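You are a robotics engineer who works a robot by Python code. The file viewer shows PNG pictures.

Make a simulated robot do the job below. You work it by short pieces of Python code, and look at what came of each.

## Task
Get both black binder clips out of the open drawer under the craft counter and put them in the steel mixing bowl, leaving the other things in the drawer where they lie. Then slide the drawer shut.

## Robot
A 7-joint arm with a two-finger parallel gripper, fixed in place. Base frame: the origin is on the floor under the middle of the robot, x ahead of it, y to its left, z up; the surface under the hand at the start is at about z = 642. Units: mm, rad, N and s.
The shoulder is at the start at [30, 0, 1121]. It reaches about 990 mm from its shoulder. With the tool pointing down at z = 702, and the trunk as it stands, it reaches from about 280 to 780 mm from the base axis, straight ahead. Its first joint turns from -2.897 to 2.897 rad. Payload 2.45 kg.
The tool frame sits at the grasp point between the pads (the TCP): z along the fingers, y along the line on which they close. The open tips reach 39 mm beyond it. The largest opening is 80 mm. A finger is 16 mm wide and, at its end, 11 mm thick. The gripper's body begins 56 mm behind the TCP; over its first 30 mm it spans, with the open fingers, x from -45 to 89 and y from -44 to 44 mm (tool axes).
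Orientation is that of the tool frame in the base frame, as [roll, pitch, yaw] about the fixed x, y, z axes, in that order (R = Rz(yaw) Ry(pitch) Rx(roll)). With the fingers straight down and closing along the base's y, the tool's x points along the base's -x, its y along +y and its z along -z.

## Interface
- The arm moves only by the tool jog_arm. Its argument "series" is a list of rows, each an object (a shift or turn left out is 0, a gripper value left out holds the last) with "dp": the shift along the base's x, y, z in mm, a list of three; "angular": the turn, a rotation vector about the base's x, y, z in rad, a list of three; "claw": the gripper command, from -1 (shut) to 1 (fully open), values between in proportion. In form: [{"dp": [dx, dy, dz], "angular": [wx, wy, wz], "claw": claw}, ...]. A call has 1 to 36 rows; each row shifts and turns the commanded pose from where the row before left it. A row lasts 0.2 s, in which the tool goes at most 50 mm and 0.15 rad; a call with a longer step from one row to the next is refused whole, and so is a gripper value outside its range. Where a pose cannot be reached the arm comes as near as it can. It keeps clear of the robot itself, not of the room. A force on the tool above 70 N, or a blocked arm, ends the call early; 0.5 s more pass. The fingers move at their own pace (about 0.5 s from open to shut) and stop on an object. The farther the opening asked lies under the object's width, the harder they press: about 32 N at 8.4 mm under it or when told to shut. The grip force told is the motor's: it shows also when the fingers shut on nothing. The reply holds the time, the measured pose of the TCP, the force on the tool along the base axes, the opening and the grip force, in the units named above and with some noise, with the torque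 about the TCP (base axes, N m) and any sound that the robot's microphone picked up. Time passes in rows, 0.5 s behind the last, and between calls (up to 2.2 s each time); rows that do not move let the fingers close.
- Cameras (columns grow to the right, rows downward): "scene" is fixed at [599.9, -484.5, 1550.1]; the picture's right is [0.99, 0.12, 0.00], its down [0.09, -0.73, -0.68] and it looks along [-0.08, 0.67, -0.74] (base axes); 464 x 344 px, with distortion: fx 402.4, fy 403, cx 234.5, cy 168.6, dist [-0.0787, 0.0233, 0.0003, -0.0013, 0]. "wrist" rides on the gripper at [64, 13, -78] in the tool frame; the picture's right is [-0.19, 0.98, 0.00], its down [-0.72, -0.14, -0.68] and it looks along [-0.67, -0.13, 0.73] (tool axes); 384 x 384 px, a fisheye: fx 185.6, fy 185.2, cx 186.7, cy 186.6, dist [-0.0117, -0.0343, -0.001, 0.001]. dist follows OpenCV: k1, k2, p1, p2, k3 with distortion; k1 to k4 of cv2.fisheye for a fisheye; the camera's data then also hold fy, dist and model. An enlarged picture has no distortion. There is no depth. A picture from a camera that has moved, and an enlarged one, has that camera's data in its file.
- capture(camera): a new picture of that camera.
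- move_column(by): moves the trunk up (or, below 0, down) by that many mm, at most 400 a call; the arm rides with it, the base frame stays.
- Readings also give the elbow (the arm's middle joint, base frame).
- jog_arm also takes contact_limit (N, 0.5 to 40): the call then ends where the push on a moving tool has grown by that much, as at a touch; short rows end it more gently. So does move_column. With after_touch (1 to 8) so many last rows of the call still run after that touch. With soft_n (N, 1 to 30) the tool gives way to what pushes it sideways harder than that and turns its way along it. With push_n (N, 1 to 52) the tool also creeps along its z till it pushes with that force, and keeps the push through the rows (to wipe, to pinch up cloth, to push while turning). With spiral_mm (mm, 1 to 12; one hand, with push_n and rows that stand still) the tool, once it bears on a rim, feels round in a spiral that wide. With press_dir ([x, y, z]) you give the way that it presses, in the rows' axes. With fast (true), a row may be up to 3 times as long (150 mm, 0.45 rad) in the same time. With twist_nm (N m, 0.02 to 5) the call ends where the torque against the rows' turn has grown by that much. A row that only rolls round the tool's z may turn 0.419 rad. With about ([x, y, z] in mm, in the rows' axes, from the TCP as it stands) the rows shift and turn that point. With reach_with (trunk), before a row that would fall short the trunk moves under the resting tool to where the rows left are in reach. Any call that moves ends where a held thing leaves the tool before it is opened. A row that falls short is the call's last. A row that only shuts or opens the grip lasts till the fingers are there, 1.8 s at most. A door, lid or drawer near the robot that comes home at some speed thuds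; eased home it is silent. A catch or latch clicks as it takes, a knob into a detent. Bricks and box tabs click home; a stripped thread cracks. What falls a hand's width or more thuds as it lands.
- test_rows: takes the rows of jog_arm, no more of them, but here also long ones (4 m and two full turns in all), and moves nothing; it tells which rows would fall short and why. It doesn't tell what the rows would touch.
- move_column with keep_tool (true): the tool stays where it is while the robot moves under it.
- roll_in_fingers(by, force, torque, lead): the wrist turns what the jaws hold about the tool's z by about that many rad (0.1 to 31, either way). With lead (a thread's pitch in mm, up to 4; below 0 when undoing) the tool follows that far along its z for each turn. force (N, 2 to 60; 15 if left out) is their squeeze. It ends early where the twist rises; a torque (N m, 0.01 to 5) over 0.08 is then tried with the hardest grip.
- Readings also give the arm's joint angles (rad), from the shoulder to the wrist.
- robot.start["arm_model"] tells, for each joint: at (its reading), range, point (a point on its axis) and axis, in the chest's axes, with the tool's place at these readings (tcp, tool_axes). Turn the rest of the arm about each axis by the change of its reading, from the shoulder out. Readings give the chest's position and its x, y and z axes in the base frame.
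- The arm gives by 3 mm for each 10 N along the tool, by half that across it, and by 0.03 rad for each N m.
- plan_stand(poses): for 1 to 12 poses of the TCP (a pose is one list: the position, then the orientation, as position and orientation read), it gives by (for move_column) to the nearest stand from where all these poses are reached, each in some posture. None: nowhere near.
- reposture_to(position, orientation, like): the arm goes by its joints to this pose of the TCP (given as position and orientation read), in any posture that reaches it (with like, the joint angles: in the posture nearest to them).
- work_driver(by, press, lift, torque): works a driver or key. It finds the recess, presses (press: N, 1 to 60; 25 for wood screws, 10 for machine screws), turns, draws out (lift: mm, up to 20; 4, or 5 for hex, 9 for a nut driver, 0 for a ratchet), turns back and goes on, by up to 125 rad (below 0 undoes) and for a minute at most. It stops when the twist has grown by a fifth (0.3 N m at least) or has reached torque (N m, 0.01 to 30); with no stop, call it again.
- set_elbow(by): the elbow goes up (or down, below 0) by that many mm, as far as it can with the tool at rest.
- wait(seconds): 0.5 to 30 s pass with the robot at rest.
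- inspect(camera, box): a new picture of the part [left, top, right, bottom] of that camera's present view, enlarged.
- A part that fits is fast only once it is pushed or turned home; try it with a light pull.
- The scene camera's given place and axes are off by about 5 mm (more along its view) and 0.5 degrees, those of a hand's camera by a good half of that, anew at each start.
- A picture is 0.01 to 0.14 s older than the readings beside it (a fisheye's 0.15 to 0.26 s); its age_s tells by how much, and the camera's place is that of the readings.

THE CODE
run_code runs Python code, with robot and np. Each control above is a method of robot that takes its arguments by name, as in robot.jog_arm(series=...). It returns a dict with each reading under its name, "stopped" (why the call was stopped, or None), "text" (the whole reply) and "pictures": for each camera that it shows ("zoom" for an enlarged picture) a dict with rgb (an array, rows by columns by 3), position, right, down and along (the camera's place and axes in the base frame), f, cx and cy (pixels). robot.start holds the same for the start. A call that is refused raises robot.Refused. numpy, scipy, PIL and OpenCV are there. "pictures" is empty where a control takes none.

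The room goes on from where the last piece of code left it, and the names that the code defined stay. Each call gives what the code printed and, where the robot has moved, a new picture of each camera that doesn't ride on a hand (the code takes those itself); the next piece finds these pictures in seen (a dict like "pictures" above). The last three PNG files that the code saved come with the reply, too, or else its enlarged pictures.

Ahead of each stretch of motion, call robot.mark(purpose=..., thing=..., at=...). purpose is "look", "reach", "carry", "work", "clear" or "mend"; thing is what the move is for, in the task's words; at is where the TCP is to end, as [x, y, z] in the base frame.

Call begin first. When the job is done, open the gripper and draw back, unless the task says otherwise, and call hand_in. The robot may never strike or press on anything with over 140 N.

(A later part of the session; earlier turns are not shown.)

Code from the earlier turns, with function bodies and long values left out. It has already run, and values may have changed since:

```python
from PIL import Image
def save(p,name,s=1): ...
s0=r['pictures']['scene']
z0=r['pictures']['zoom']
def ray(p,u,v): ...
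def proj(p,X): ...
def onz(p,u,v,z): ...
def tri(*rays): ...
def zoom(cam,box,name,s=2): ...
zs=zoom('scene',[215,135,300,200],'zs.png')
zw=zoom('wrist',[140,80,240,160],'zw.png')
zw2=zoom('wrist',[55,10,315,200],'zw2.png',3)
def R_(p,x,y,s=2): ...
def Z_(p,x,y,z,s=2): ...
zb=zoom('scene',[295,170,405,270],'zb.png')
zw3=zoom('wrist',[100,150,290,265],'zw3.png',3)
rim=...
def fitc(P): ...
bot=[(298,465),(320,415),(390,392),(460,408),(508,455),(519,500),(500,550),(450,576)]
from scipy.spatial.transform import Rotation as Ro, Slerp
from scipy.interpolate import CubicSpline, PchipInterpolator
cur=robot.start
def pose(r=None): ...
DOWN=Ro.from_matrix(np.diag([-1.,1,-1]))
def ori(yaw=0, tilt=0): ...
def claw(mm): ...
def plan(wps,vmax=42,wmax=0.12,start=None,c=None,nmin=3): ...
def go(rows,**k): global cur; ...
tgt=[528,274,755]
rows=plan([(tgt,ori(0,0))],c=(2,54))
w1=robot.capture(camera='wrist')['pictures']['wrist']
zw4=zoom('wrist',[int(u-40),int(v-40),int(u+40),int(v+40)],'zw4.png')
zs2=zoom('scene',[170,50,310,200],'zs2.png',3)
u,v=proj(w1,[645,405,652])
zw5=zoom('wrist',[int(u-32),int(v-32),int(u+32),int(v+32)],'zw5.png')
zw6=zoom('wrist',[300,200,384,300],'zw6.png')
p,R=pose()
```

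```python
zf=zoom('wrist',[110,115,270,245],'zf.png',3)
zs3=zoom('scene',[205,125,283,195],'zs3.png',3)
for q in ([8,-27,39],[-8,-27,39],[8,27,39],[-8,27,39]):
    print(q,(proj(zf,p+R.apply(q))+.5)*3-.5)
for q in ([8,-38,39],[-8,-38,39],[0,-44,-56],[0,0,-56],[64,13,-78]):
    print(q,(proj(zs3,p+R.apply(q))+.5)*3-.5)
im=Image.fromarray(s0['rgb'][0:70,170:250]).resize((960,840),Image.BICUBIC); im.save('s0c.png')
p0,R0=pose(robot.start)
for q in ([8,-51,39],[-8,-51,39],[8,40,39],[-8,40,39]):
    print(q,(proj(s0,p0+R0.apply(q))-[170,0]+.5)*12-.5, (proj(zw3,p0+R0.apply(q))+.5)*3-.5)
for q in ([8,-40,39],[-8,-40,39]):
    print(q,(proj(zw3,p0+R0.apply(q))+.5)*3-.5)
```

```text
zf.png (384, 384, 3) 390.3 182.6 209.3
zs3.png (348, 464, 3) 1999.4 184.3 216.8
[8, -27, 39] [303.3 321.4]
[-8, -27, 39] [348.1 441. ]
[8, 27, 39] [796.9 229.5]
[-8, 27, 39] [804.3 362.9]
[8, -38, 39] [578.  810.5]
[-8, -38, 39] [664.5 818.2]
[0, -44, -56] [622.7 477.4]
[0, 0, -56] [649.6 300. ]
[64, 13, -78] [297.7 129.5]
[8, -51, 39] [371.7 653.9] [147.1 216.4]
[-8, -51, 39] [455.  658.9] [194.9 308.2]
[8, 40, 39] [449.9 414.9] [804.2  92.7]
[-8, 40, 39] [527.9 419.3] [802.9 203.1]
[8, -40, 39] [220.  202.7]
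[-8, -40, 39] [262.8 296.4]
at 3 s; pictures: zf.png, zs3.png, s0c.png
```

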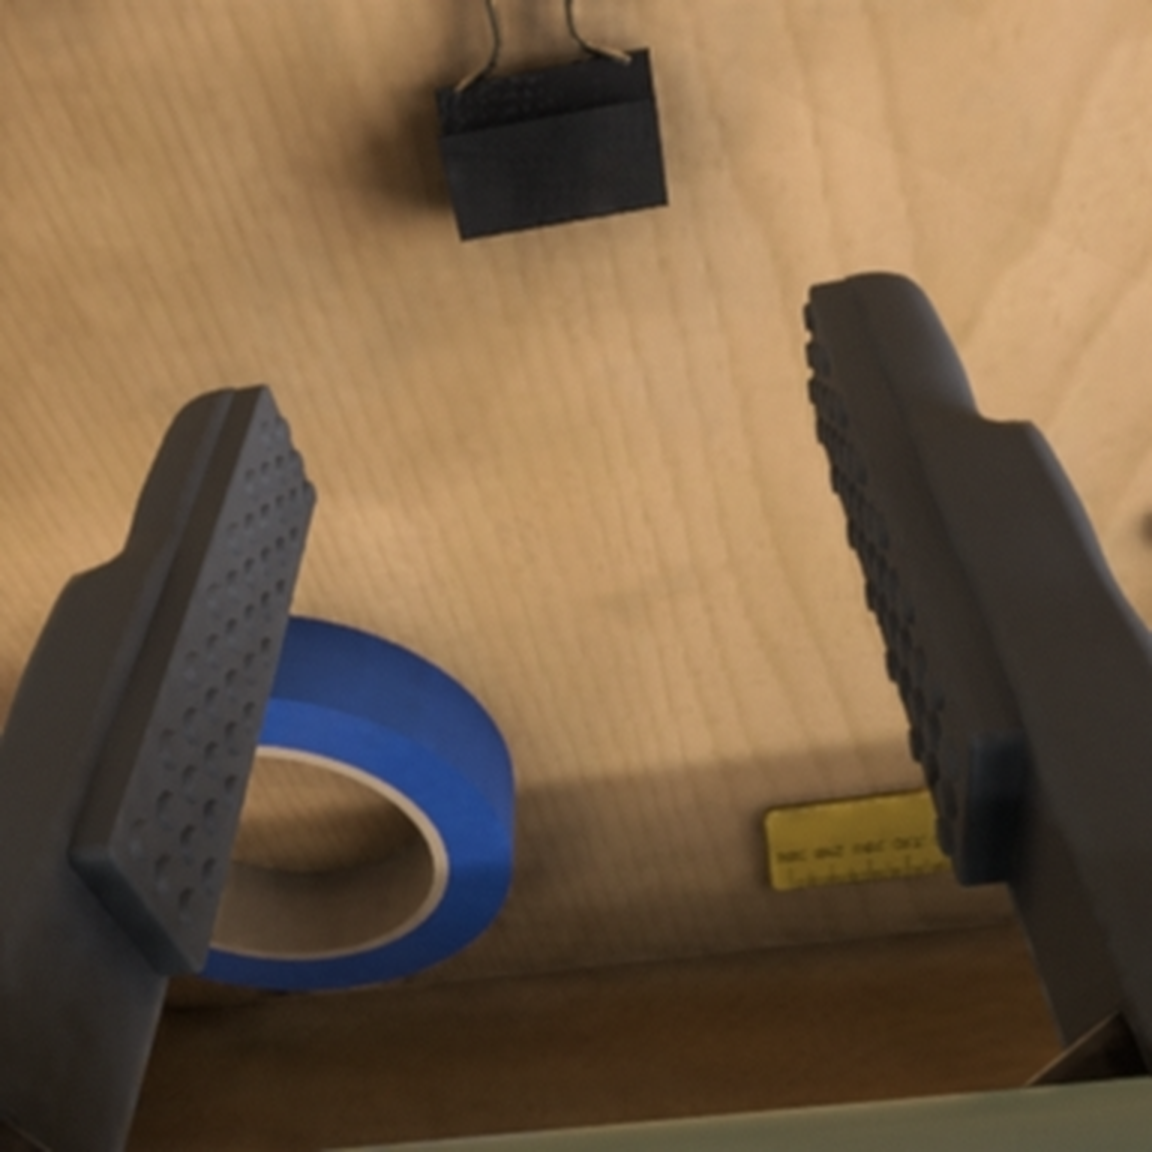

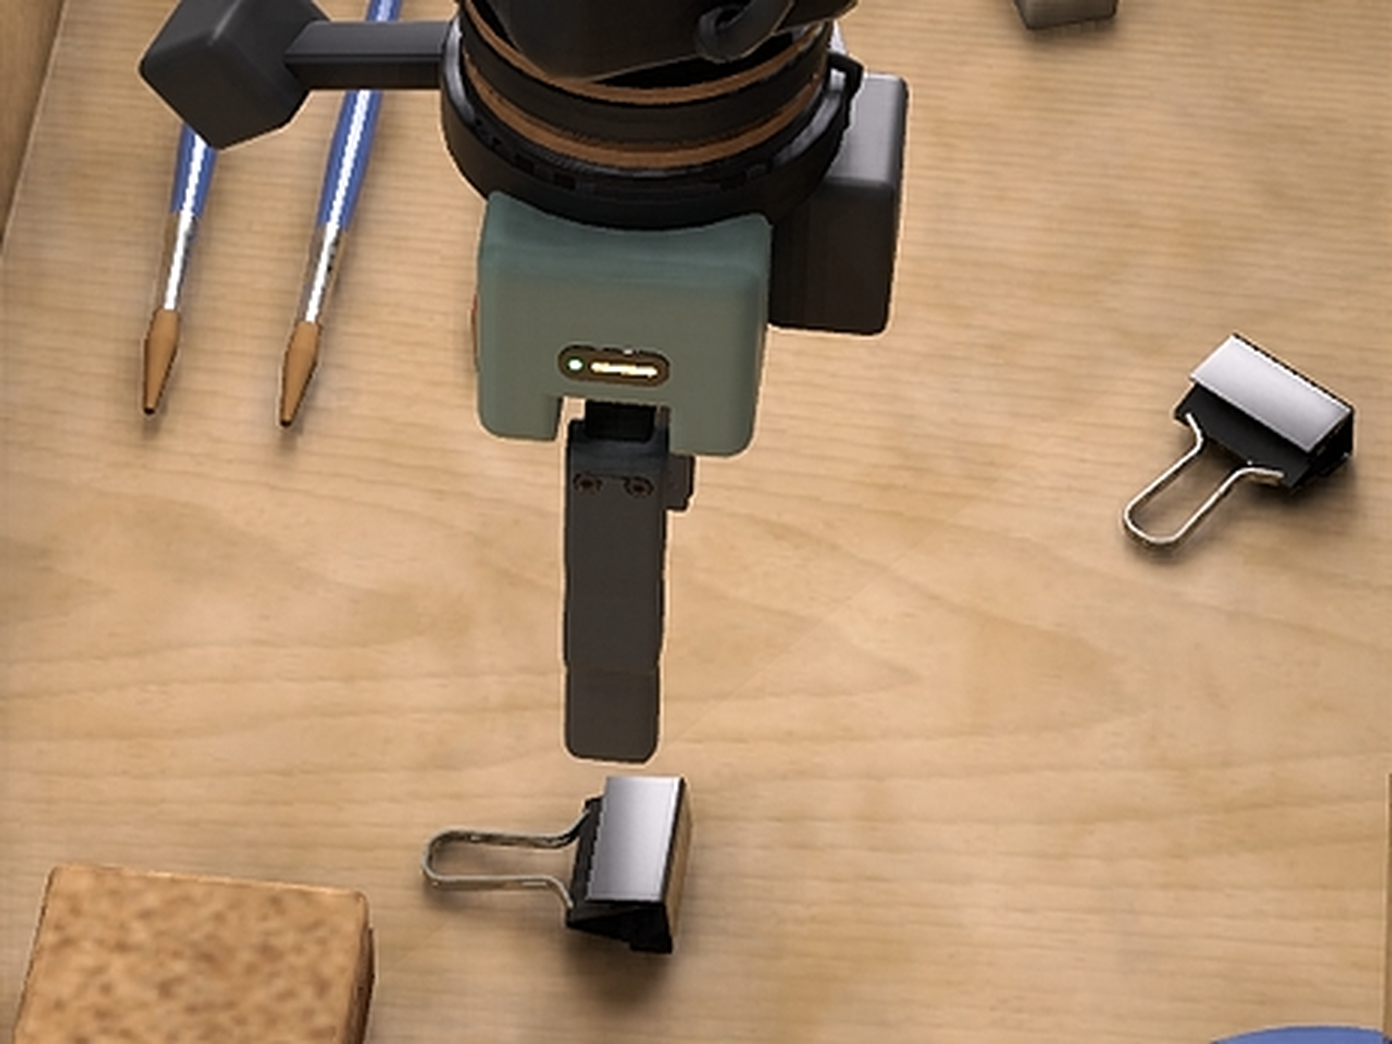

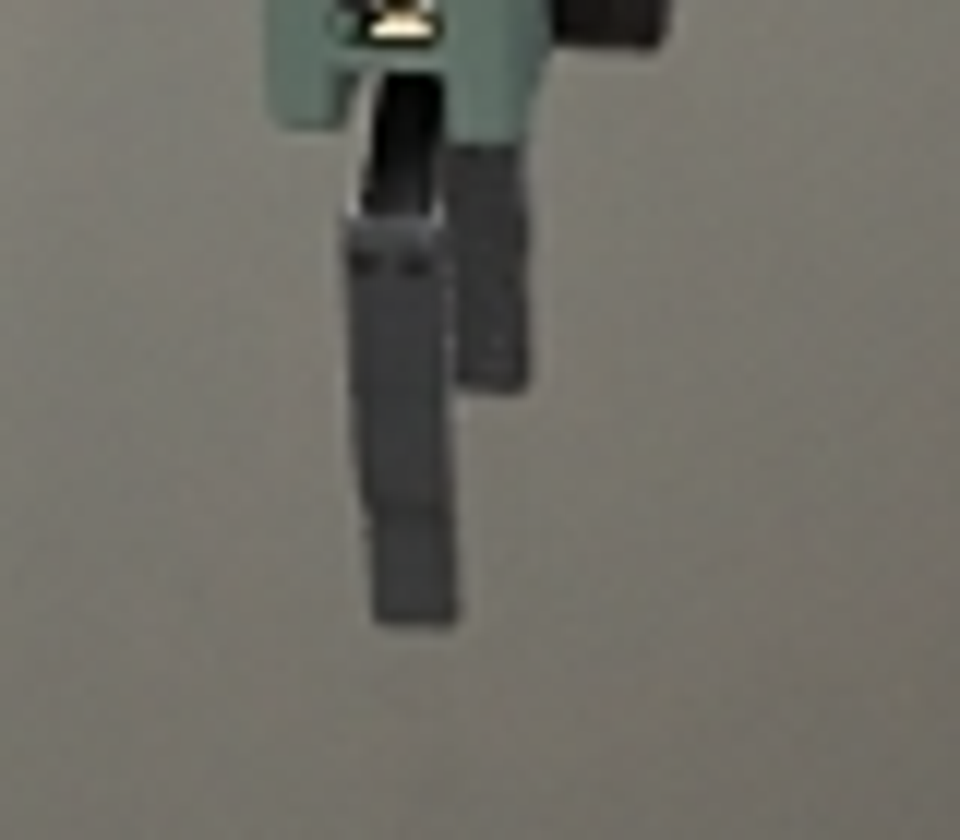

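```python
def intool(pic,x,y,s,pr,ax,val):
    o,d=R_(pic,x,y,s); P,Rr=pr; o=Rr.inv().apply(o-P); d=Rr.inv().apply(d); return o+d*(val-o[ax])/d[ax]
pr0=pose(robot.start); pr1=pose()
for n,pic,xy,pr,xv in [('open L+',zw3,(210,232),pr0,8),('open L-',zw3,(252,318),pr0,-8),('open R+',zw3,(818,117),pr0,8),('open Lb+',zw3,(50,570),pr0,8),('open Lb-',zw3,(135,655),pr0,-8),('open Rb+',zw3,(1003,440),pr0,8),
   ('54 L+',zf,(265,386),pr1,8),('54 L-',zf,(316,492),pr1,-8),('54 R+',zf,(812,287),pr1,8),('54 Lb+',zf,(110,852),pr1,8),('54 Lb-',zf,(203,972),pr1,-8),('54 Rb+',zf,(975,740),pr1,8),('54 Rb-',zf,(960,882),pr1,-8)]:
    print(n,intool(pic,*xy,3,pr,0,xv))
print('c2')
for n,a,b,c in [('h2',(637,281),(483,494),(172,318)),('a',(707,132),(595,519),(515,406)),('b',(791,186),(559,577),(349,534)),('af',(673,165),None,(444,363)),('bf',(757,218),None,(279,498))]:
    print(n,'sw',*tri(R_(zs,*a),R_(zw5,*c)),'ww',tri(R_(zw,*b),R_(zw5,*c)) if b else '')
```

```text
open L+ [  8.  -39.5  30.9]
open L- [ -8.  -40.6  33.6]
open R+ [ 8.  40.  31.7]
open Lb+ [  8.  -39.9 -26.6]
open Lb- [ -8.  -40.4 -24.8]
open Rb+ [  8.   40.5 -26.6]
54 L+ [  8.  -29.1  26.2]
54 L- [ -8.  -29.6  29.5]
54 R+ [ 8.  26.5 26.4]
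54 Lb+ [  8.  -29.1 -32.1]
54 Lb- [ -8.  -29.3 -31.6]
54 Rb+ [  8.   26.6 -31.9]
54 Rb- [ -8.   26.6 -31.1]
c2
h2 sw [620.8 376.3 652.9] [0.0, 0.0] ww (array([626.1, 379. , 647.4]), [0.4, 0.4])
a sw [637.6 425.  666.4] [0.7, 0.7] ww (array([640. , 426.4, 663.6]), [0.1, 0.1])
b sw [662.7 406.3 666.2] [0.2, 0.2] ww (array([666. , 408.1, 663.3]), [0.1, 0.1])
af sw [628.5 413.2 663.9] [0.3, 0.3] ww 
bf sw [653.5 394.1 664.4] [0.1, 0.1] ww
at 3 s; pictures: none, as the robot has not moved
```

```python
from scipy.optimize import least_squares
# observations: (picture, kind, tool pose, x, y, scale, sigma px)
OB={
'h1':[(zs,'s',None,124,511,2),(zw,'w',pr0,174,219,2),(zw4,'w',pr1,340,141,2)],
'c1a':[(zs,'s',None,310,451,2),(zw,'w',pr0,240,350,2),(zw4,'w',pr1,528,581,2)],
'c1b':[(zs,'s',None,299,540,2),(zw,'w',pr0,165,365,2),(zw4,'w',pr1,290,623,2)],
'c1af':[(zs,'s',None,255,450,2),(zw4,'w',pr1,513,458,2)],
'c1bf':[(zs,'s',None,241,538,2),(zw4,'w',pr1,267,503,2)],
'c2a':[(zs,'s',None,707,132,2),(zw,'w',pr0,595,519,2),(zw5,'w',pr1,515,406,2)],
'c2b':[(zs,'s',None,791,186,2),(zw,'w',pr0,559,577,2),(zw5,'w',pr1,349,534,2)],
'c2af':[(zs,'s',None,673,165,2),(zw5,'w',pr1,444,363,2)],
'c2bf':[(zs,'s',None,757,218,2),(zw5,'w',pr1,279,498,2)],
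'h2':[(zs,'s',None,637,281,2),(zw,'w',pr0,483,494,2),(zw5,'w',pr1,172,318,2)],
'pencil':[(zs,'s',None,165,158,2),(zw,'w',pr0,518,124,2),(w1,'w',pr1,914,200,3)],
'brush':[(zs,'s',None,24,197,2),(zw,'w',pr0,439,18,2),(w1,'w',pr1,846,97,3)],
'ruler1':[(zw,'w',pr0,335,672,2),(zf,'w',pr1,764,811,3)],
'ruler2':[(zw,'w',pr0,348,724,2),(zf,'w',pr1,773,892,3)],
'paper':[(zb,'s',None,385,79,2),(zw3,'w',pr0,335,562,3)],
'fno':[(z0,'s',None,196,541,2),(zw2,'w',pr0,331,360,3)],
'ffo':[(z0,'s',None,349,48,2),(zw2,'w',pr0,873,202,3)],
}
CAMT=np.array([64,13,-78.])
def cray(x,pic,kind,pr,a,b,s):
    o,d=R_(pic,a,b,s)
    if kind=='s': return o+x[0:3],Ro.from_rotvec(x[3:6]).apply(d)
    return o+pr[1].apply(x[6:9]),Ro.from_rotvec(pr[1].apply(x[9:12])).apply(d)
names=list(OB)
X0=np.array([tri(*[cray(np.zeros(14),*o) for o in OB[n]])[0] for n in names])
def ares(x,o,X):
    oo,d=cray(x,*o); v=X-oo; v/=np.linalg.norm(v)
    sig=max(2.0/(o[0]['f']*o[5]),0.0008) 
    return np.cross(v,d)/sig
def res(x):
    out=[x[0:3]/5,x[3:6]/np.radians(.4),x[6:9]/3,x[9:12]/np.radians(.25)]
    X=x[14:].reshape(-1,3)
    for n,Xi in zip(names,X):
        for o in OB[n]: out.append(ares(x,o,Xi))
    t80,t54=x[12],x[13]
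    T=lambda pr,q:pr[0]+pr[1].apply(q)
    for o,q in [((zw3,'w',pr0,210,232,3),[8,-40.5,t80]),((zw3,'w',pr0,818,117,3),[8,40.5,t80]),((zf,'w',pr1,265,386,3),[8,-27.7,t54]),((zf,'w',pr1,812,287,3),[8,27.7,t54])]:
        out.append(ares(x,o,T(o[2],q))/3)
    out.append(ares(x,(zs3,'s',None,609,761,3),T(pr1,[0,-36,t54]))/1.5)
    out.append(ares(x,(s0,'s',None,(415+.5)/12+170-.5,(627+.5)/12-.5,1),T(pr0,[0,-49,t80]))*4)
    out.append([(t80-39)/5,(X[names.index('ruler1')][2]-644)/2])
    return np.concatenate(out)
x0=np.r_[np.zeros(12),35,30,X0.ravel()]
sol=least_squares(res,x0,loss='soft_l1',x_scale=np.r_[[1]*3,[.002]*3,[1]*3,[.002]*3,np.ones(len(x0)-12)]); xc=sol.x
print(sol.cost,xc[0:3],np.degrees(xc[3:6])*10,xc[6:9],np.degrees(xc[9:12])*10,xc[12:14])
PT=dict(zip(names,xc[14:].reshape(-1,3)))
for n in names: print(n,PT[n])
def cz(o,z):
    oo,d=cray(xc,*o); return oo+d*(z-oo[2])/d[2]
zc=PT['paper'][2]
for z in (zc-5,zc):
  print('edge',cz((z0,'s',None,699,5,2),z),cz((z0,'s',None,683,600,2),z),cz((zw3,'w',pr0,300,410,3),z),cz((zw3,'w',pr0,800,328,3),z))
print('bot',fitc(np.array([cz((zb,'s',None,*q,2),zc+1) for q in bot])))
for z in (870,875,880,885): print(z,fitc(np.array([cz((zb,'s',None,*q,2),z) for q in rim])))
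def cx_(o,x):
    oo,d=cray(xc,*o); return oo+d*(x-oo[0])/d[0]
print('counter top/bottom, rail',[cx_((zw6,'w',pr1,600,y,2),663) for y in (245,188,148)])
```

```text
7.019528677565394 [0.  0.2 1.6] [-1.8 -3.   1.7] [0.7 1.1 2.3] [0.  1.  0.9] [36.3 30. ]
h1 [488.  275.1 645.6]
c1a [536.8 289.5 660.9]
c1b [536.7 257.8 660.1]
c1af [521.9 289.6 659.2]
c1bf [521.6 258.6 658.3]
c2a [639.3 427.3 660.9]
c2b [664.9 408.8 660.8]
c2af [630.8 416.2 657.9]
c2bf [656.  396.7 658.7]
h2 [623.5 379.2 646.3]
pencil [481.7 410.5 647.9]
brush [442.9 386.  650.3]
ruler1 [705.3 293.5 644.2]
ruler2 [735.9 293.4 647.8]
paper [783.6 178.8 806. ]
fno [344.1  78.5 760.4]
ffo [344.4 650.4 762.6]
edge [663.1 702.9 801. ] [666.1  42.3 801. ] [667.5 198.4 801. ] [664.5 455.3 801. ]
edge [662.6 694.9 806. ] [665.7  38.8 806. ] [663.5 200.8 806. ] [660.6 454.1 806. ]
bot (array([781.3,   9.7]), np.float64(34.37329075552043), np.float64(0.3959893832584688))
870 (array([781.7,  16.6]), np.float64(85.23337837069911), np.float64(0.3262593696285851))
875 (array([780.4,  13. ]), np.float64(84.60820992085262), np.float64(0.3238663275113958))
880 (array([779. ,   9.3]), np.float64(83.9830414713747), np.float64(0.32147328539411923))
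885 (array([777.7,   5.6]), np.float64(83.35787302190059), np.float64(0.3190802432768182))
counter top/bottom, rail [array([663. , 472.4, 800.9]), array([663. , 489.8, 783.9]), array([663. , 503.8, 770.4])]
at 3 s; pictures: none, as the robot has not moved
```

```python
tgt=[528.5,273.7,674.5]
robot.mark(purpose='reach',thing='first black binder clip',at=tgt)
p,R=pose(); d=np.array(tgt)-p
fr=[.12,.24,.26,.19,.11,.055,.025]
rows=[{'dp':(d*f).tolist()} for f in fr]; rows[0]['claw']=claw(47)
go(rows)
if abs(cur['force'][2])<6:
    go([{'claw':claw(24)},{}])
zf=zoom('wrist',[110,100,270,230],'zf2.png',2)
zs3b=zoom('scene',[205,135,283,200],'zs3.png',2)
```

```text
time: 4.9
position: [526.9, 273.6, 675.8]
orientation: [-3.14, -0.001, -3.141]
force: [0.0, -0.1, 0.9]
moment: [0.02, -0.03, 0.01]
opening: 46.9
finger_force: 0.1
joint angles: [-0.51, 1.241, -0.009, 1.534, 0.026, 0.367, 0.483]
elbow: [372.9, 189.1, 1216.9]
joints allow a turn about the tool's z of: [3.316, -4.363]
trunk travel left (down, up): [-150.0, 390.0]
chest position: [0.7, 0.2, 1121.6]
chest axes: [[1.0, -0.0002, -0.0003], [0.0002, 1.0, -0.0001], [0.0003, 0.0001, 1.0]]
time: 6.0
position: [526.5, 273.7, 675.7]
orientation: [-3.14, -0.001, -3.141]
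force: [-1.1, 0.2, -0.3]
mean force: [-0.15, 0.11, 0.27]
moment: [0.04, 0.01, -0.03]
opening: 31.9
finger_force: 25.8
joint angles: [-0.511, 1.241, -0.009, 1.534, 0.026, 0.367, 0.483]
elbow: [372.9, 189.1, 1216.9]
joints allow a turn about the tool's z of: [3.316, -4.363]
trunk travel left (down, up): [-150.0, 390.0]
chest position: [0.7, 0.3, 1121.6]
chest axes: [[1.0, -0.0002, -0.0003], [0.0002, 1.0, -0.0001], [0.0003, 0.0001, 1.0]]
zf2.png (384, 384, 3) 377.9 182.4 247.9
zs3.png (348, 464, 3) 2153.2 180.8 180.0
at 6 s; pictures: scene, zf2.png, zs3.png
```

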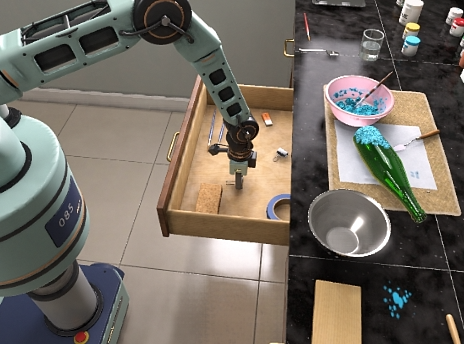

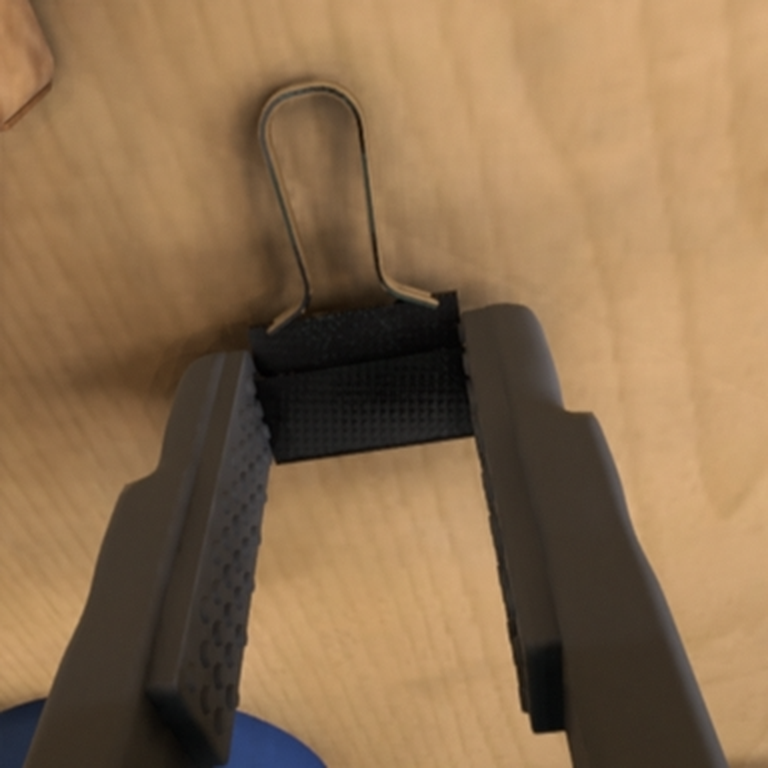

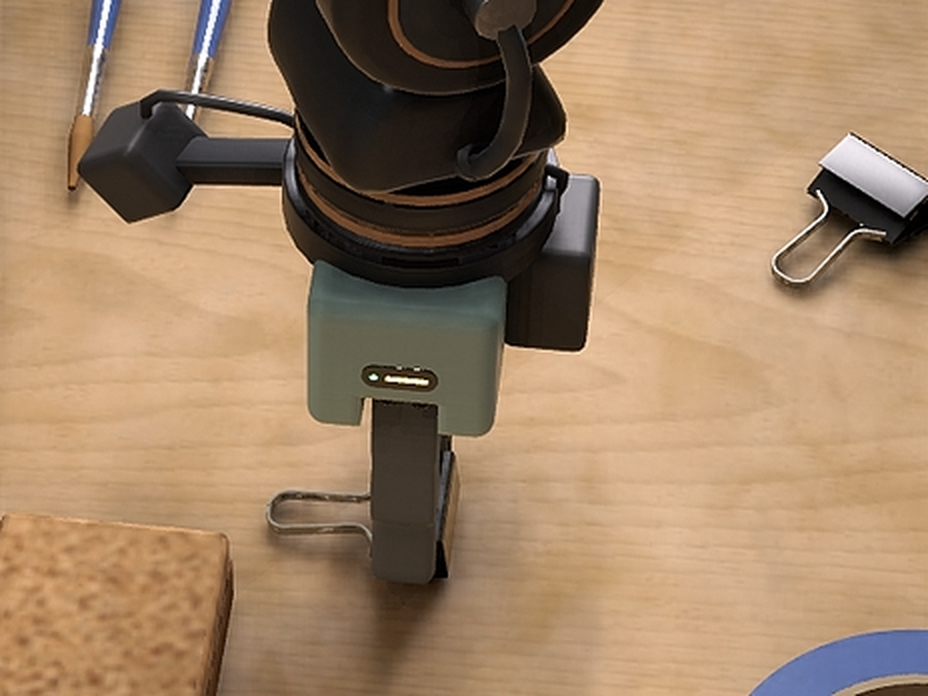

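```python
pr2=pose()
print('tip',intool(zf,249,351,2,pr2,0,8),intool(zf,462,312,2,pr2,0,8))
tgt=[784,9,930]
rows=plan([([530,270,770],ori()),([580,212,905],ori()),([700,88,955],ori()),(tgt,ori())])
t=robot.test_rows(series=rows)['text']; print(len(rows),t)
if 'every row' in t:
    robot.mark(purpose='carry',thing='first black binder clip',at=[784,9,845])
    go(rows)
    pr3=pose()
    w2=robot.capture(camera='wrist')['pictures']['wrist']; save(w2,'w2.png',3)
    zb2=zoom('scene',[290,140,410,270],'zb2.png',3)
```

```text
tip [  8.  -16.1  19.8] [ 8.  16.1 20.3]
16 every row is in reach
time: 9.6
position: [787.3, 8.1, 930.1]
orientation: [-3.14, -0.001, -3.141]
force: [-0.2, -0.3, -0.6]
moment: [0.01, -0.01, 0.0]
opening: 31.9
finger_force: 24.7
joint angles: [-0.012, 1.203, -0.002, 0.731, 0.002, 1.21, 0.01]
elbow: [422.5, 3.1, 1230.4]
joints allow a turn about the tool's z of: [3.142, -3.316]
trunk travel left (down, up): [-150.0, 390.0]
chest position: [0.7, 0.1, 1121.6]
chest axes: [[1.0, -0.0001, -0.0003], [0.0001, 1.0, 0.0], [0.0003, 0.0, 1.0]]
zb2.png (348, 464, 3) 1058.0 -76.9 76.4
at 10 s; pictures: scene, w2.png, zb2.png
```

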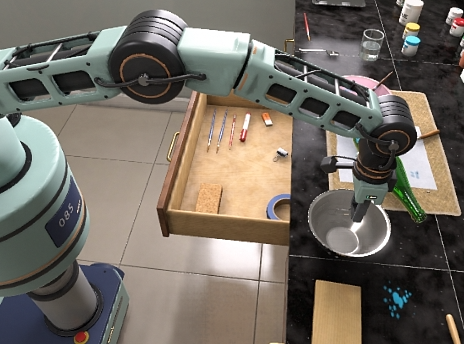

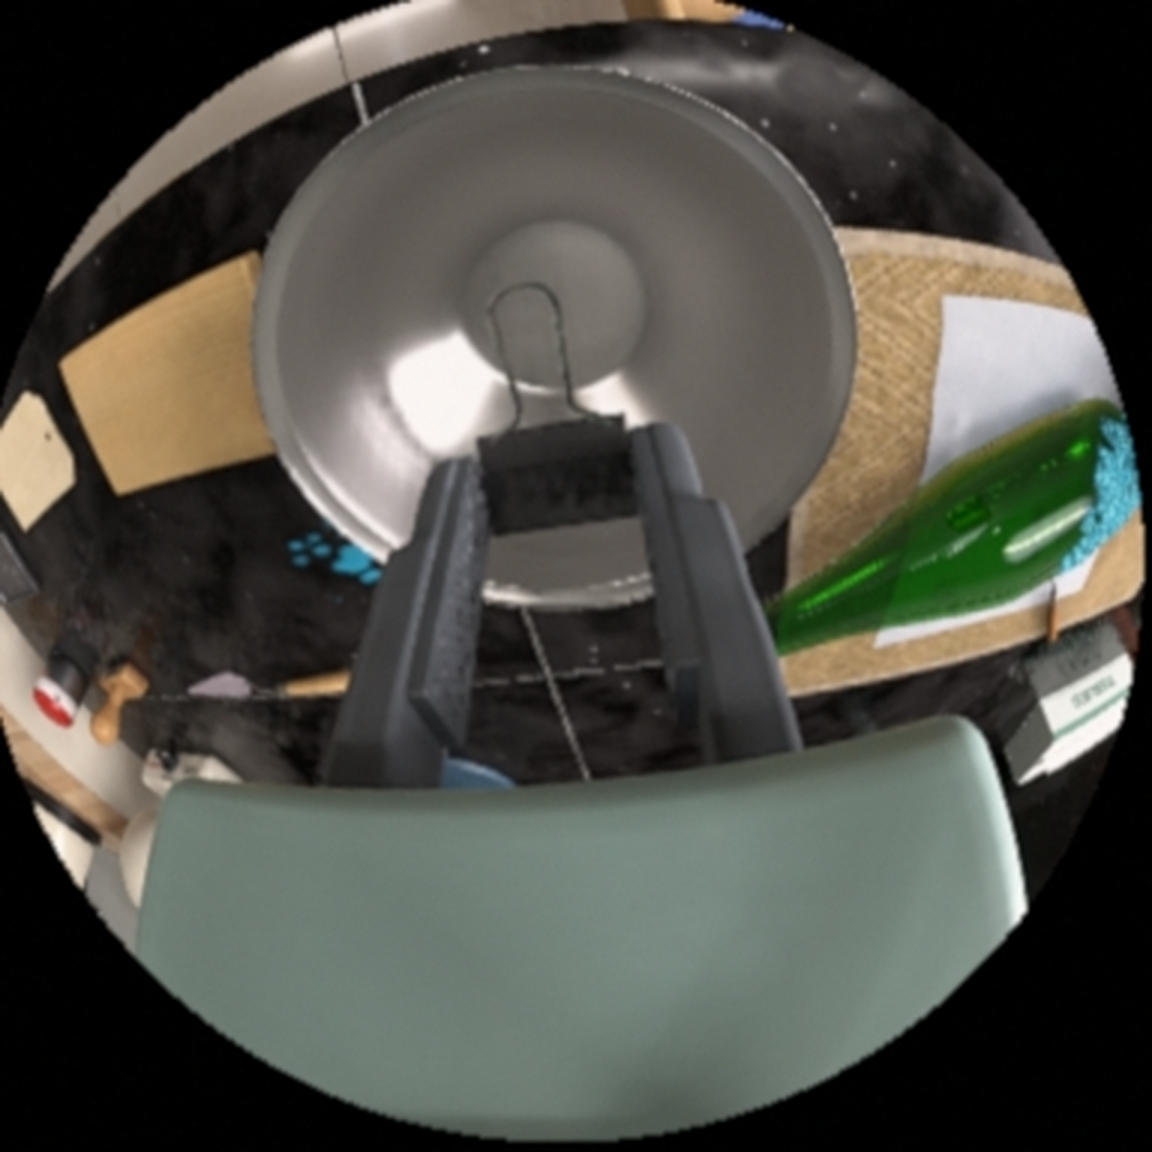

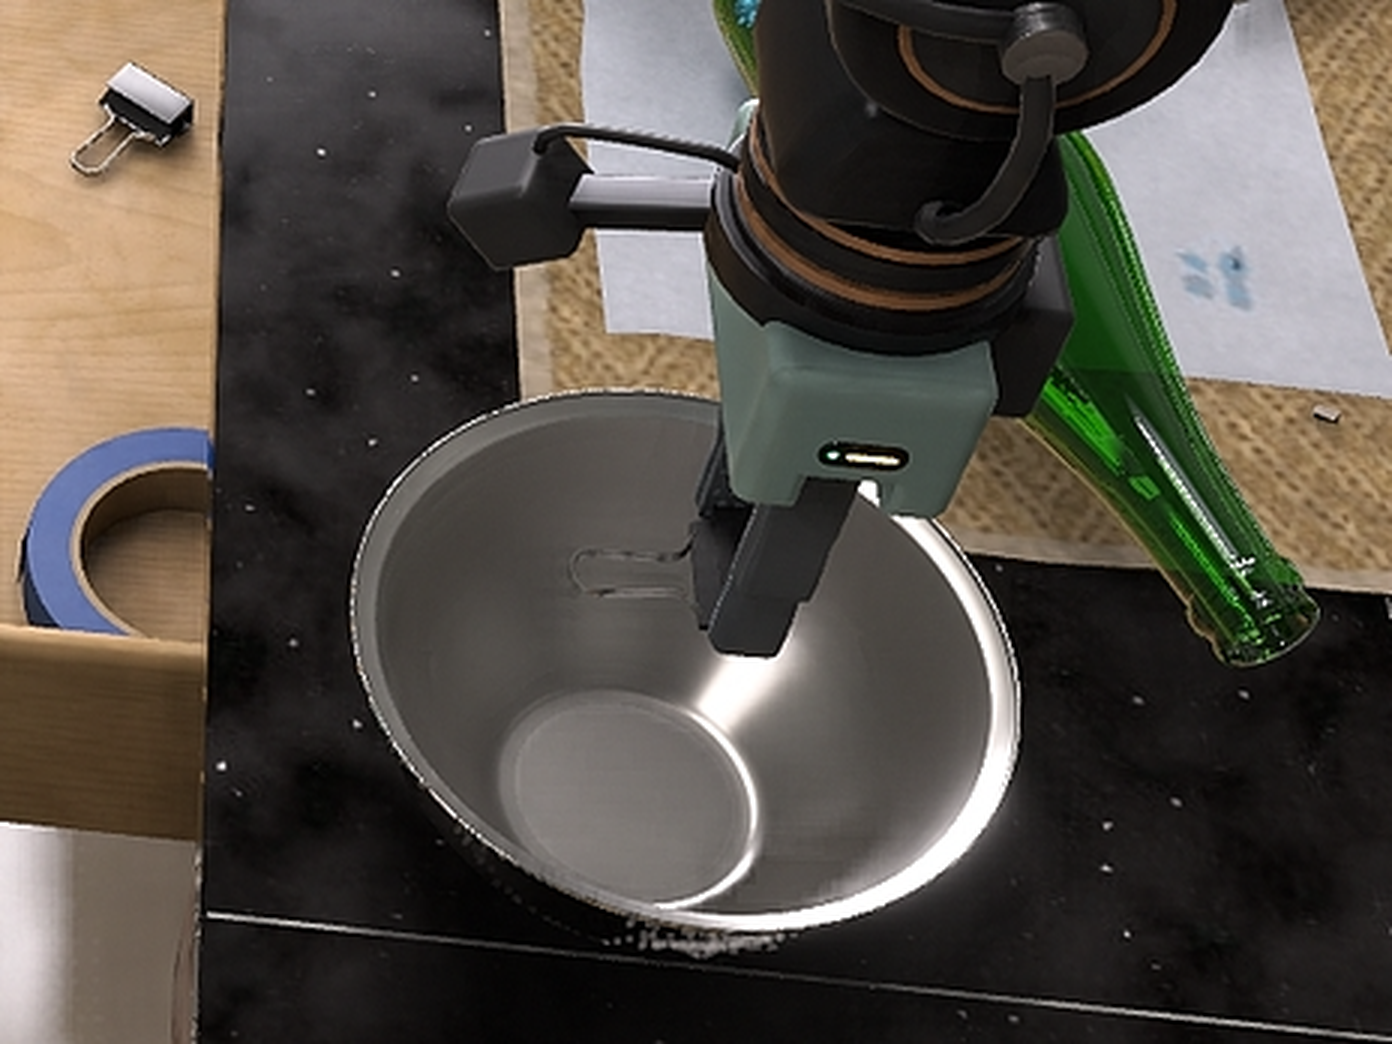

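```python
botw=[(467,300),(490,250),(555,220),(620,243),(646,300),(630,355),(590,385),(530,390),(480,350)]
rimw=[(252,350),(275,230),(365,123),(530,66),(700,105),(810,195),(856,330),(830,460),(760,545),(600,608),(500,603),(330,525),(275,440)]
for z in (800,805,810,815): print(z,fitc(np.array([cz((w2,'w',pr3,*q,3),z) for q in botw])),fitc(np.array([cz((zb,'s',None,*q,2),z) for q in bot])))
for z in (870,875,880,885): print(z,fitc(np.array([cz((w2,'w',pr3,*q,3),z) for q in rimw])),fitc(np.array([cz((zb,'s',None,*q,2),z) for q in rim])))
print('paper',tri(cray(xc,w2,'w',pr3,943,296,3),cray(xc,zb,'s',None,385,79,2),cray(xc,zw3,'w',pr0,335,562,3)))
print('edge',[cz((w2,'w',pr3,*q,3),803) for q in [(356,84),(500,34),(660,20),(200,175)]])
X,e=tri(cray(xc,w2,'w',pr3,524,285,3),cray(xc,zb2,'s',None,573,572,3)); print('handle end',X,e,pr3[1].inv().apply(X-pr3[0]))
```

```text
800 (array([781.3,   9.8]), np.float64(35.03856481970843), np.float64(0.8144430253115846)) (array([783. ,  14.4]), np.float64(34.69815169714802), np.float64(0.3997318670473294))
805 (array([779.9,  10.2]), np.float64(34.195990849859356), np.float64(0.7948580766534582)) (array([781.8,  11.1]), np.float64(34.46734870006321), np.float64(0.3970729556033711))
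810 (array([778.4,  10.5]), np.float64(33.35341688001537), np.float64(0.775273127995351)) (array([780.6,   7.8]), np.float64(34.23654570289818), np.float64(0.39441404416366915))
815 (array([777. ,  10.8]), np.float64(32.51084291016987), np.float64(0.7556881793372071)) (array([779.3,   4.4]), np.float64(34.005742705640216), np.float64(0.3917551327324887))
870 (array([782.8,   9. ]), np.float64(88.38610365962855), np.float64(0.9511670529294675)) (array([781.7,  16.6]), np.float64(85.23337837069911), np.float64(0.3262593696285851))
875 (array([780.5,   9.6]), np.float64(85.18198463003932), np.float64(0.9166859260506688)) (array([780.4,  13. ]), np.float64(84.60820992085262), np.float64(0.3238663275113958))
880 (array([778.3,  10.1]), np.float64(81.97786560046332), np.float64(0.8822047991719039)) (array([779. ,   9.3]), np.float64(83.9830414713747), np.float64(0.32147328539411923))
885 (array([776. ,  10.7]), np.float64(78.77374657087071), np.float64(0.8477236722931255)) (array([777.7,   5.6]), np.float64(83.35787302190059), np.float64(0.3190802432768182))
paper (array([784.2, 178.3, 805.3]), [1.3, 1.1, 0.5])
edge [array([667.9, -39.5, 803. ]), array([664.7,  13.6, 803. ]), array([666.4,  68.6, 803. ]), array([ 672.5, -113.7,  803. ])]
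handle end [746.5  11.6 901.8] [1.1, 1.1] [40.8  3.6 28.3]
at 10 s; pictures: none, as the robot has not moved
```

```python
def boxpts(x0,x1,y0,y1,z0,z1,st=4):
    g=np.meshgrid(*[np.linspace(a,b,max(2,int((b-a)/st)+1)) for a,b in((x0,x1),(y0,y1),(z0,z1))]); return np.stack([a.ravel() for a in g],1)
def cyl(r,z0,z1):
    a,z=np.meshgrid(np.linspace(0,2*np.pi,48),np.linspace(z0,z1,20)); return np.c_[r*np.cos(a).ravel(),r*np.sin(a).ravel(),z.ravel()]
rng=np.random.default_rng(0); sp=rng.normal(size=(800,3)); sp=sp/np.linalg.norm(sp,axis=1)[:,None]*75+[0,0,-204]
parts={'fing':boxpts(-9,9,-40,40,-56,10),'green':boxpts(-25,25,-44,44,-92,-56),'box':boxpts(-45,-24,-25,25,-105,-56),'cons':boxpts(-45,45,-44,44,-105,-56),'neck':cyl(45,-170,-90),'wrist':sp,'cam':boxpts(55,89,-5,30,-100,-62)}
def dcounter(P,xe=663):
    dx=np.maximum(xe-P[:,0],0); dz=np.maximum(np.maximum(768-P[:,2],P[:,2]-806),0); return np.hypot(dx,dz).min()
G=np.array([646.4,410.4])
for yaw in (53,48):
  for tilt in (20,25,30,35,40):
    R=ori(yaw,tilt); h=np.array([np.cos(np.radians(yaw)),np.sin(np.radians(yaw))])
    T=np.r_[G-22*np.sin(np.radians(tilt))*h,672.5]
    print(yaw,tilt,T,{k:round(dcounter(T+R.apply(v))) for k,v in parts.items()},'cam z',round((T+R.apply(parts['cam']))[:,2].min()))
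print(ori(53,30).as_matrix().round(2).tolist())
p,R=pose(); Rg=ori(50,32); Tg=np.array([639,401,672.5])
print(robot.test_rows(series=[{'dp':(Tg-p).tolist(),'angular':(Rg*R.inv()).as_rotvec().tolist()}])['text'])
```

```text
53 20 [641.9 404.4 672.5] {'fing': 40, 'green': 0, 'box': 0, 'cons': 0, 'neck': 0, 'wrist': 11, 'cam': 72} cam z 700
53 25 [640.8 403.  672.5] {'fing': 41, 'green': 2, 'box': 0, 'cons': 0, 'neck': 2, 'wrist': 15, 'cam': 79} cam z 691
53 30 [639.8 401.6 672.5] {'fing': 43, 'green': 4, 'box': 5, 'cons': 0, 'neck': 8, 'wrist': 20, 'cam': 86} cam z 682
53 35 [638.8 400.3 672.5] {'fing': 45, 'green': 10, 'box': 11, 'cons': 0, 'neck': 14, 'wrist': 26, 'cam': 93} cam z 672
53 40 [637.9 399.1 672.5] {'fing': 48, 'green': 17, 'box': 16, 'cons': 3, 'neck': 21, 'wrist': 31, 'cam': 101} cam z 663
48 20 [641.4 404.8 672.5] {'fing': 40, 'green': 0, 'box': 0, 'cons': 0, 'neck': 0, 'wrist': 15, 'cam': 78} cam z 700
48 25 [640.2 403.5 672.5] {'fing': 41, 'green': 2, 'box': 1, 'cons': 0, 'neck': 5, 'wrist': 21, 'cam': 85} cam z 691
48 30 [639.  402.2 672.5] {'fing': 43, 'green': 8, 'box': 7, 'cons': 0, 'neck': 12, 'wrist': 27, 'cam': 93} cam z 682
48 35 [638.  401.  672.5] {'fing': 46, 'green': 15, 'box': 13, 'cons': 0, 'neck': 19, 'wrist': 34, 'cam': 101} cam z 672
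48 40 [636.9 399.9 672.5] {'fing': 49, 'green': 22, 'box': 19, 'cons': 7, 'neck': 26, 'wrist': 41, 'cam': 108} cam z 663
[[-0.52, -0.8, 0.3], [-0.69, 0.6, 0.4], [-0.5, 0.0, -0.87]]
every row is in reach
at 10 s; pictures: scene
```

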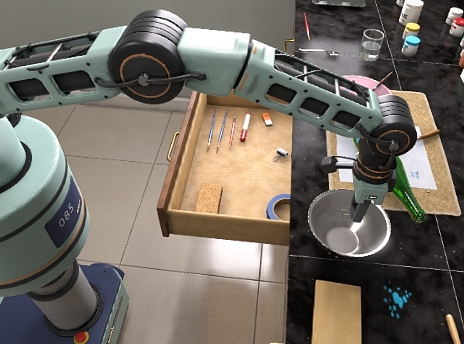

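```python
tgt=[790,7,842]
robot.mark(purpose='carry',thing='first black binder clip',at=tgt)
p,R=pose(); d=np.array(tgt)-p
fr=[.12,.25,.27,.2,.11,.05]
go([{'dp':(d*f).tolist()} for f in fr])
if np.linalg.norm(cur['force'])<6:
    robot.mark(purpose='clear',thing='first black binder clip',at=tgt)
    go([{'claw':claw(41)}])
zf=zoom('wrist',[110,100,270,230],'zf2.png',2)
zb3=zoom('scene',[300,175,400,265],'zb3.png',2)
```

```text
time: 12.0
position: [787.7, 8.8, 842.6]
orientation: [-3.14, -0.001, -3.141]
force: [-0.5, -0.2, -0.7]
moment: [0.02, 0.0, -0.03]
opening: 31.9
finger_force: 25.3
joint angles: [-0.012, 1.346, -0.002, 0.674, 0.002, 1.124, 0.01]
elbow: [435.4, 7.0, 1171.3]
joints allow a turn about the tool's z of: [3.142, -3.142]
trunk travel left (down, up): [-150.0, 390.0]
chest position: [0.7, 0.2, 1121.6]
chest axes: [[1.0, -0.0001, -0.0003], [0.0001, 1.0, 0.0], [0.0003, 0.0, 1.0]]
time: 12.8
position: [788.7, 8.9, 841.1]
orientation: [-3.14, -0.001, -3.141]
force: [-0.1, 0.8, -0.1]
mean force: [-0.06, 0.08, -0.22]
moment: [-0.01, -0.04, -0.02]
opening: 40.7
finger_force: 0.0
joint angles: [-0.012, 1.349, -0.002, 0.667, 0.002, 1.127, 0.01]
elbow: [431.3, 7.2, 1171.8]
joints allow a turn about the tool's z of: [3.142, -3.142]
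trunk travel left (down, up): [-150.0, 390.0]
chest position: [0.8, 0.2, 1121.6]
chest axes: [[1.0, -0.0001, -0.0004], [0.0001, 1.0, 0.0], [0.0004, 0.0, 1.0]]
zf2.png (384, 384, 3) 377.9 182.4 247.9
zb3.png (348, 464, 3) 1529.2 -213.6 -24.6
at 13 s; pictures: scene, zf2.png, zb3.png
```

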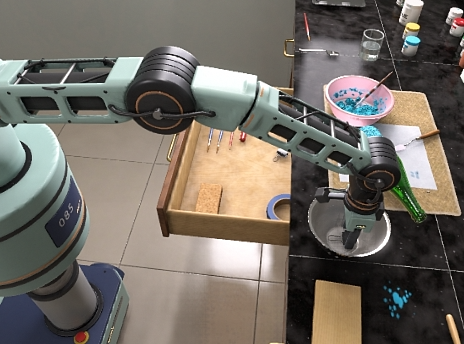

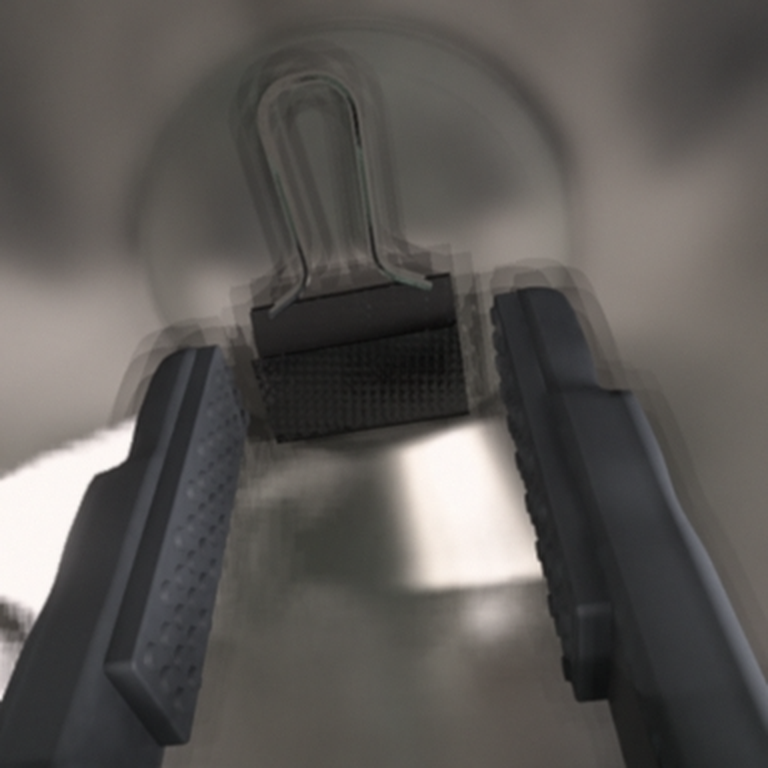

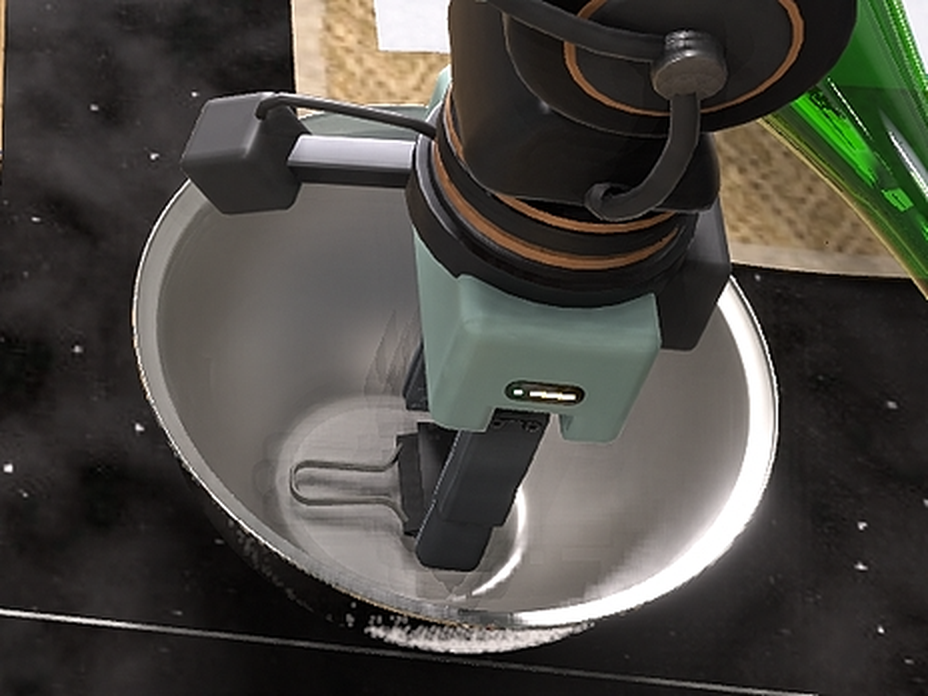

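```python
parts['tips']=boxpts(-8,8,-34,34,10,32)
HAND=np.vstack([v for k,v in parts.items() if k!='cons'])
def dbox(P,lo,hi): return np.linalg.norm(np.maximum(np.maximum(np.array(lo)-P,P-np.array(hi)),0),axis=1).min()
def dbowl(P):
    r=np.hypot(P[:,0]-780.5,P[:,1]-10.3); q=np.c_[r,P[:,2]]
    prof=np.r_[np.linspace([0,806],[34,806],15),np.linspace([34,806],[78,875],30),[[85,877]]]
    m=(r<200)
    return np.min(np.linalg.norm(q[m][:,None]-prof[None],axis=2)) if m.any() else 999
OBS={'counter':([663,-900,768],[1300,1200,806]),'sideR':([360,90,630],[760,112,742]),'sideL':([360,615,630],[760,640,742]),'front':([342,75,620],[376,652,764]),'cork':([385,140,640],[475,255,675]),'tape':([600,130,640],[720,250,670]),'bottle':([790,150,800],[1000,360,895]),'pink':([730,330,800],[950,560,900]),'pens':([390,380,640],[605,600,660])}
def check(rows,start=None,pts=HAND,obs=OBS):
    p,R=start or pose(); out={}
    for i,r in enumerate(rows):
        for _ in range(2):
            p=p+np.array(r.get('dp',[0,0,0]))/2; R=Ro.from_rotvec(np.array(r.get('angular',[0,0,0]))/2)*R
            P=p+R.apply(pts)
            ds={k:dbox(P,*b) for k,b in obs.items()}; ds['bowl']=dbowl(P[::3])
            for k,v in ds.items():
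                if v<out.get(k,(1e9,))[0]: out[k]=(round(float(v)),i)
    return out
YAW,TILT=49,37
Rg=ori(YAW,TILT); dz=Rg.apply([0,0,1]); h=np.array([np.cos(np.radians(YAW)),np.sin(np.radians(YAW))])
Tg=np.r_[G-22*np.sin(np.radians(TILT))*h,672]
pre=Tg-55*dz; print(Tg,pre)
p,R=pose()
rowsA=plan([([786,10,915],ori(0,0)),([735,85,958],ori(8,4)),([610,250,900],ori(34,24)),([592,335,790],ori(47,35)),(pre,Rg)])
rowsA[6]['claw']=claw(46)
print(len(rowsA),check(rowsA)); t=robot.test_rows(series=rowsA)['text']; print(t)
```

```text
[637.7 400.4 672. ] [616.  375.4 715.9]
17 {'counter': (12, 0), 'sideR': (92, 0), 'sideL': (198, 16), 'front': (115, 14), 'cork': (82, 16), 'tape': (78, 16), 'bottle': (66, 4), 'pink': (93, 16), 'pens': (26, 16), 'bowl': (3, 0)}
every row is in reach
at 13 s; pictures: scene
```

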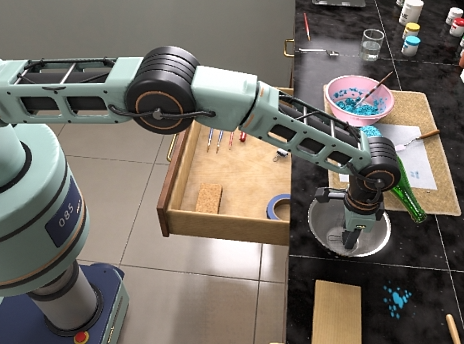

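```python
def after(rows,start=None):
    p,R=start or pose()
    for r in rows: p=p+np.array(r.get('dp',[0,0,0])); R=Ro.from_rotvec(r.get('angular',[0,0,0]))*R
    return p,R
c=check(rowsA[3:],start=after(rowsA[:3])); print(c)
if min(v[0] for v in c.values())>=15:
    robot.mark(purpose='reach',thing='second black binder clip',at=Tg.tolist())
    go(rowsA)
    pr4=pose()
    w3=robot.capture(camera='wrist')['pictures']['wrist']; save(w3,'w3.png',2)
    u,v=proj(w3,[642,404,652]); zw8=zoom('wrist',[int(u-45),int(v-40),int(u+45),int(v+50)],'zw8.png')
    zs4=zoom('scene',[215,110,320,190],'zs4.png',3)
```

```text
{'counter': (23, 13), 'sideR': (144, 13), 'sideL': (198, 13), 'front': (115, 11), 'cork': (82, 13), 'tape': (78, 13), 'bottle': (66, 1), 'pink': (93, 13), 'pens': (26, 13), 'bowl': (37, 0)}
time: 16.9
position: [614.0, 376.6, 718.3]
orientation: [3.14, 0.644, -2.284]
force: [-0.3, 0.0, 0.2]
moment: [0.01, -0.04, -0.03]
opening: 45.8
finger_force: 0.0
joint angles: [-0.316, 1.276, 0.281, 1.496, -0.244, -0.192, -0.284]
elbow: [402.8, 135.1, 1201.0]
joints allow a turn about the tool's z of: [5.585, -4.887]
trunk travel left (down, up): [-150.0, 390.0]
chest position: [0.7, 0.3, 1121.6]
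chest axes: [[1.0, -0.0001, -0.0003], [0.0001, 1.0, -0.0001], [0.0003, 0.0001, 1.0]]
zw8.png (384, 384, 3) 623.5 220.4 467.0
zs4.png (348, 464, 3) 1743.9 87.7 254.9
at 17 s; pictures: scene, w3.png, zw8.png, zs4.png
```

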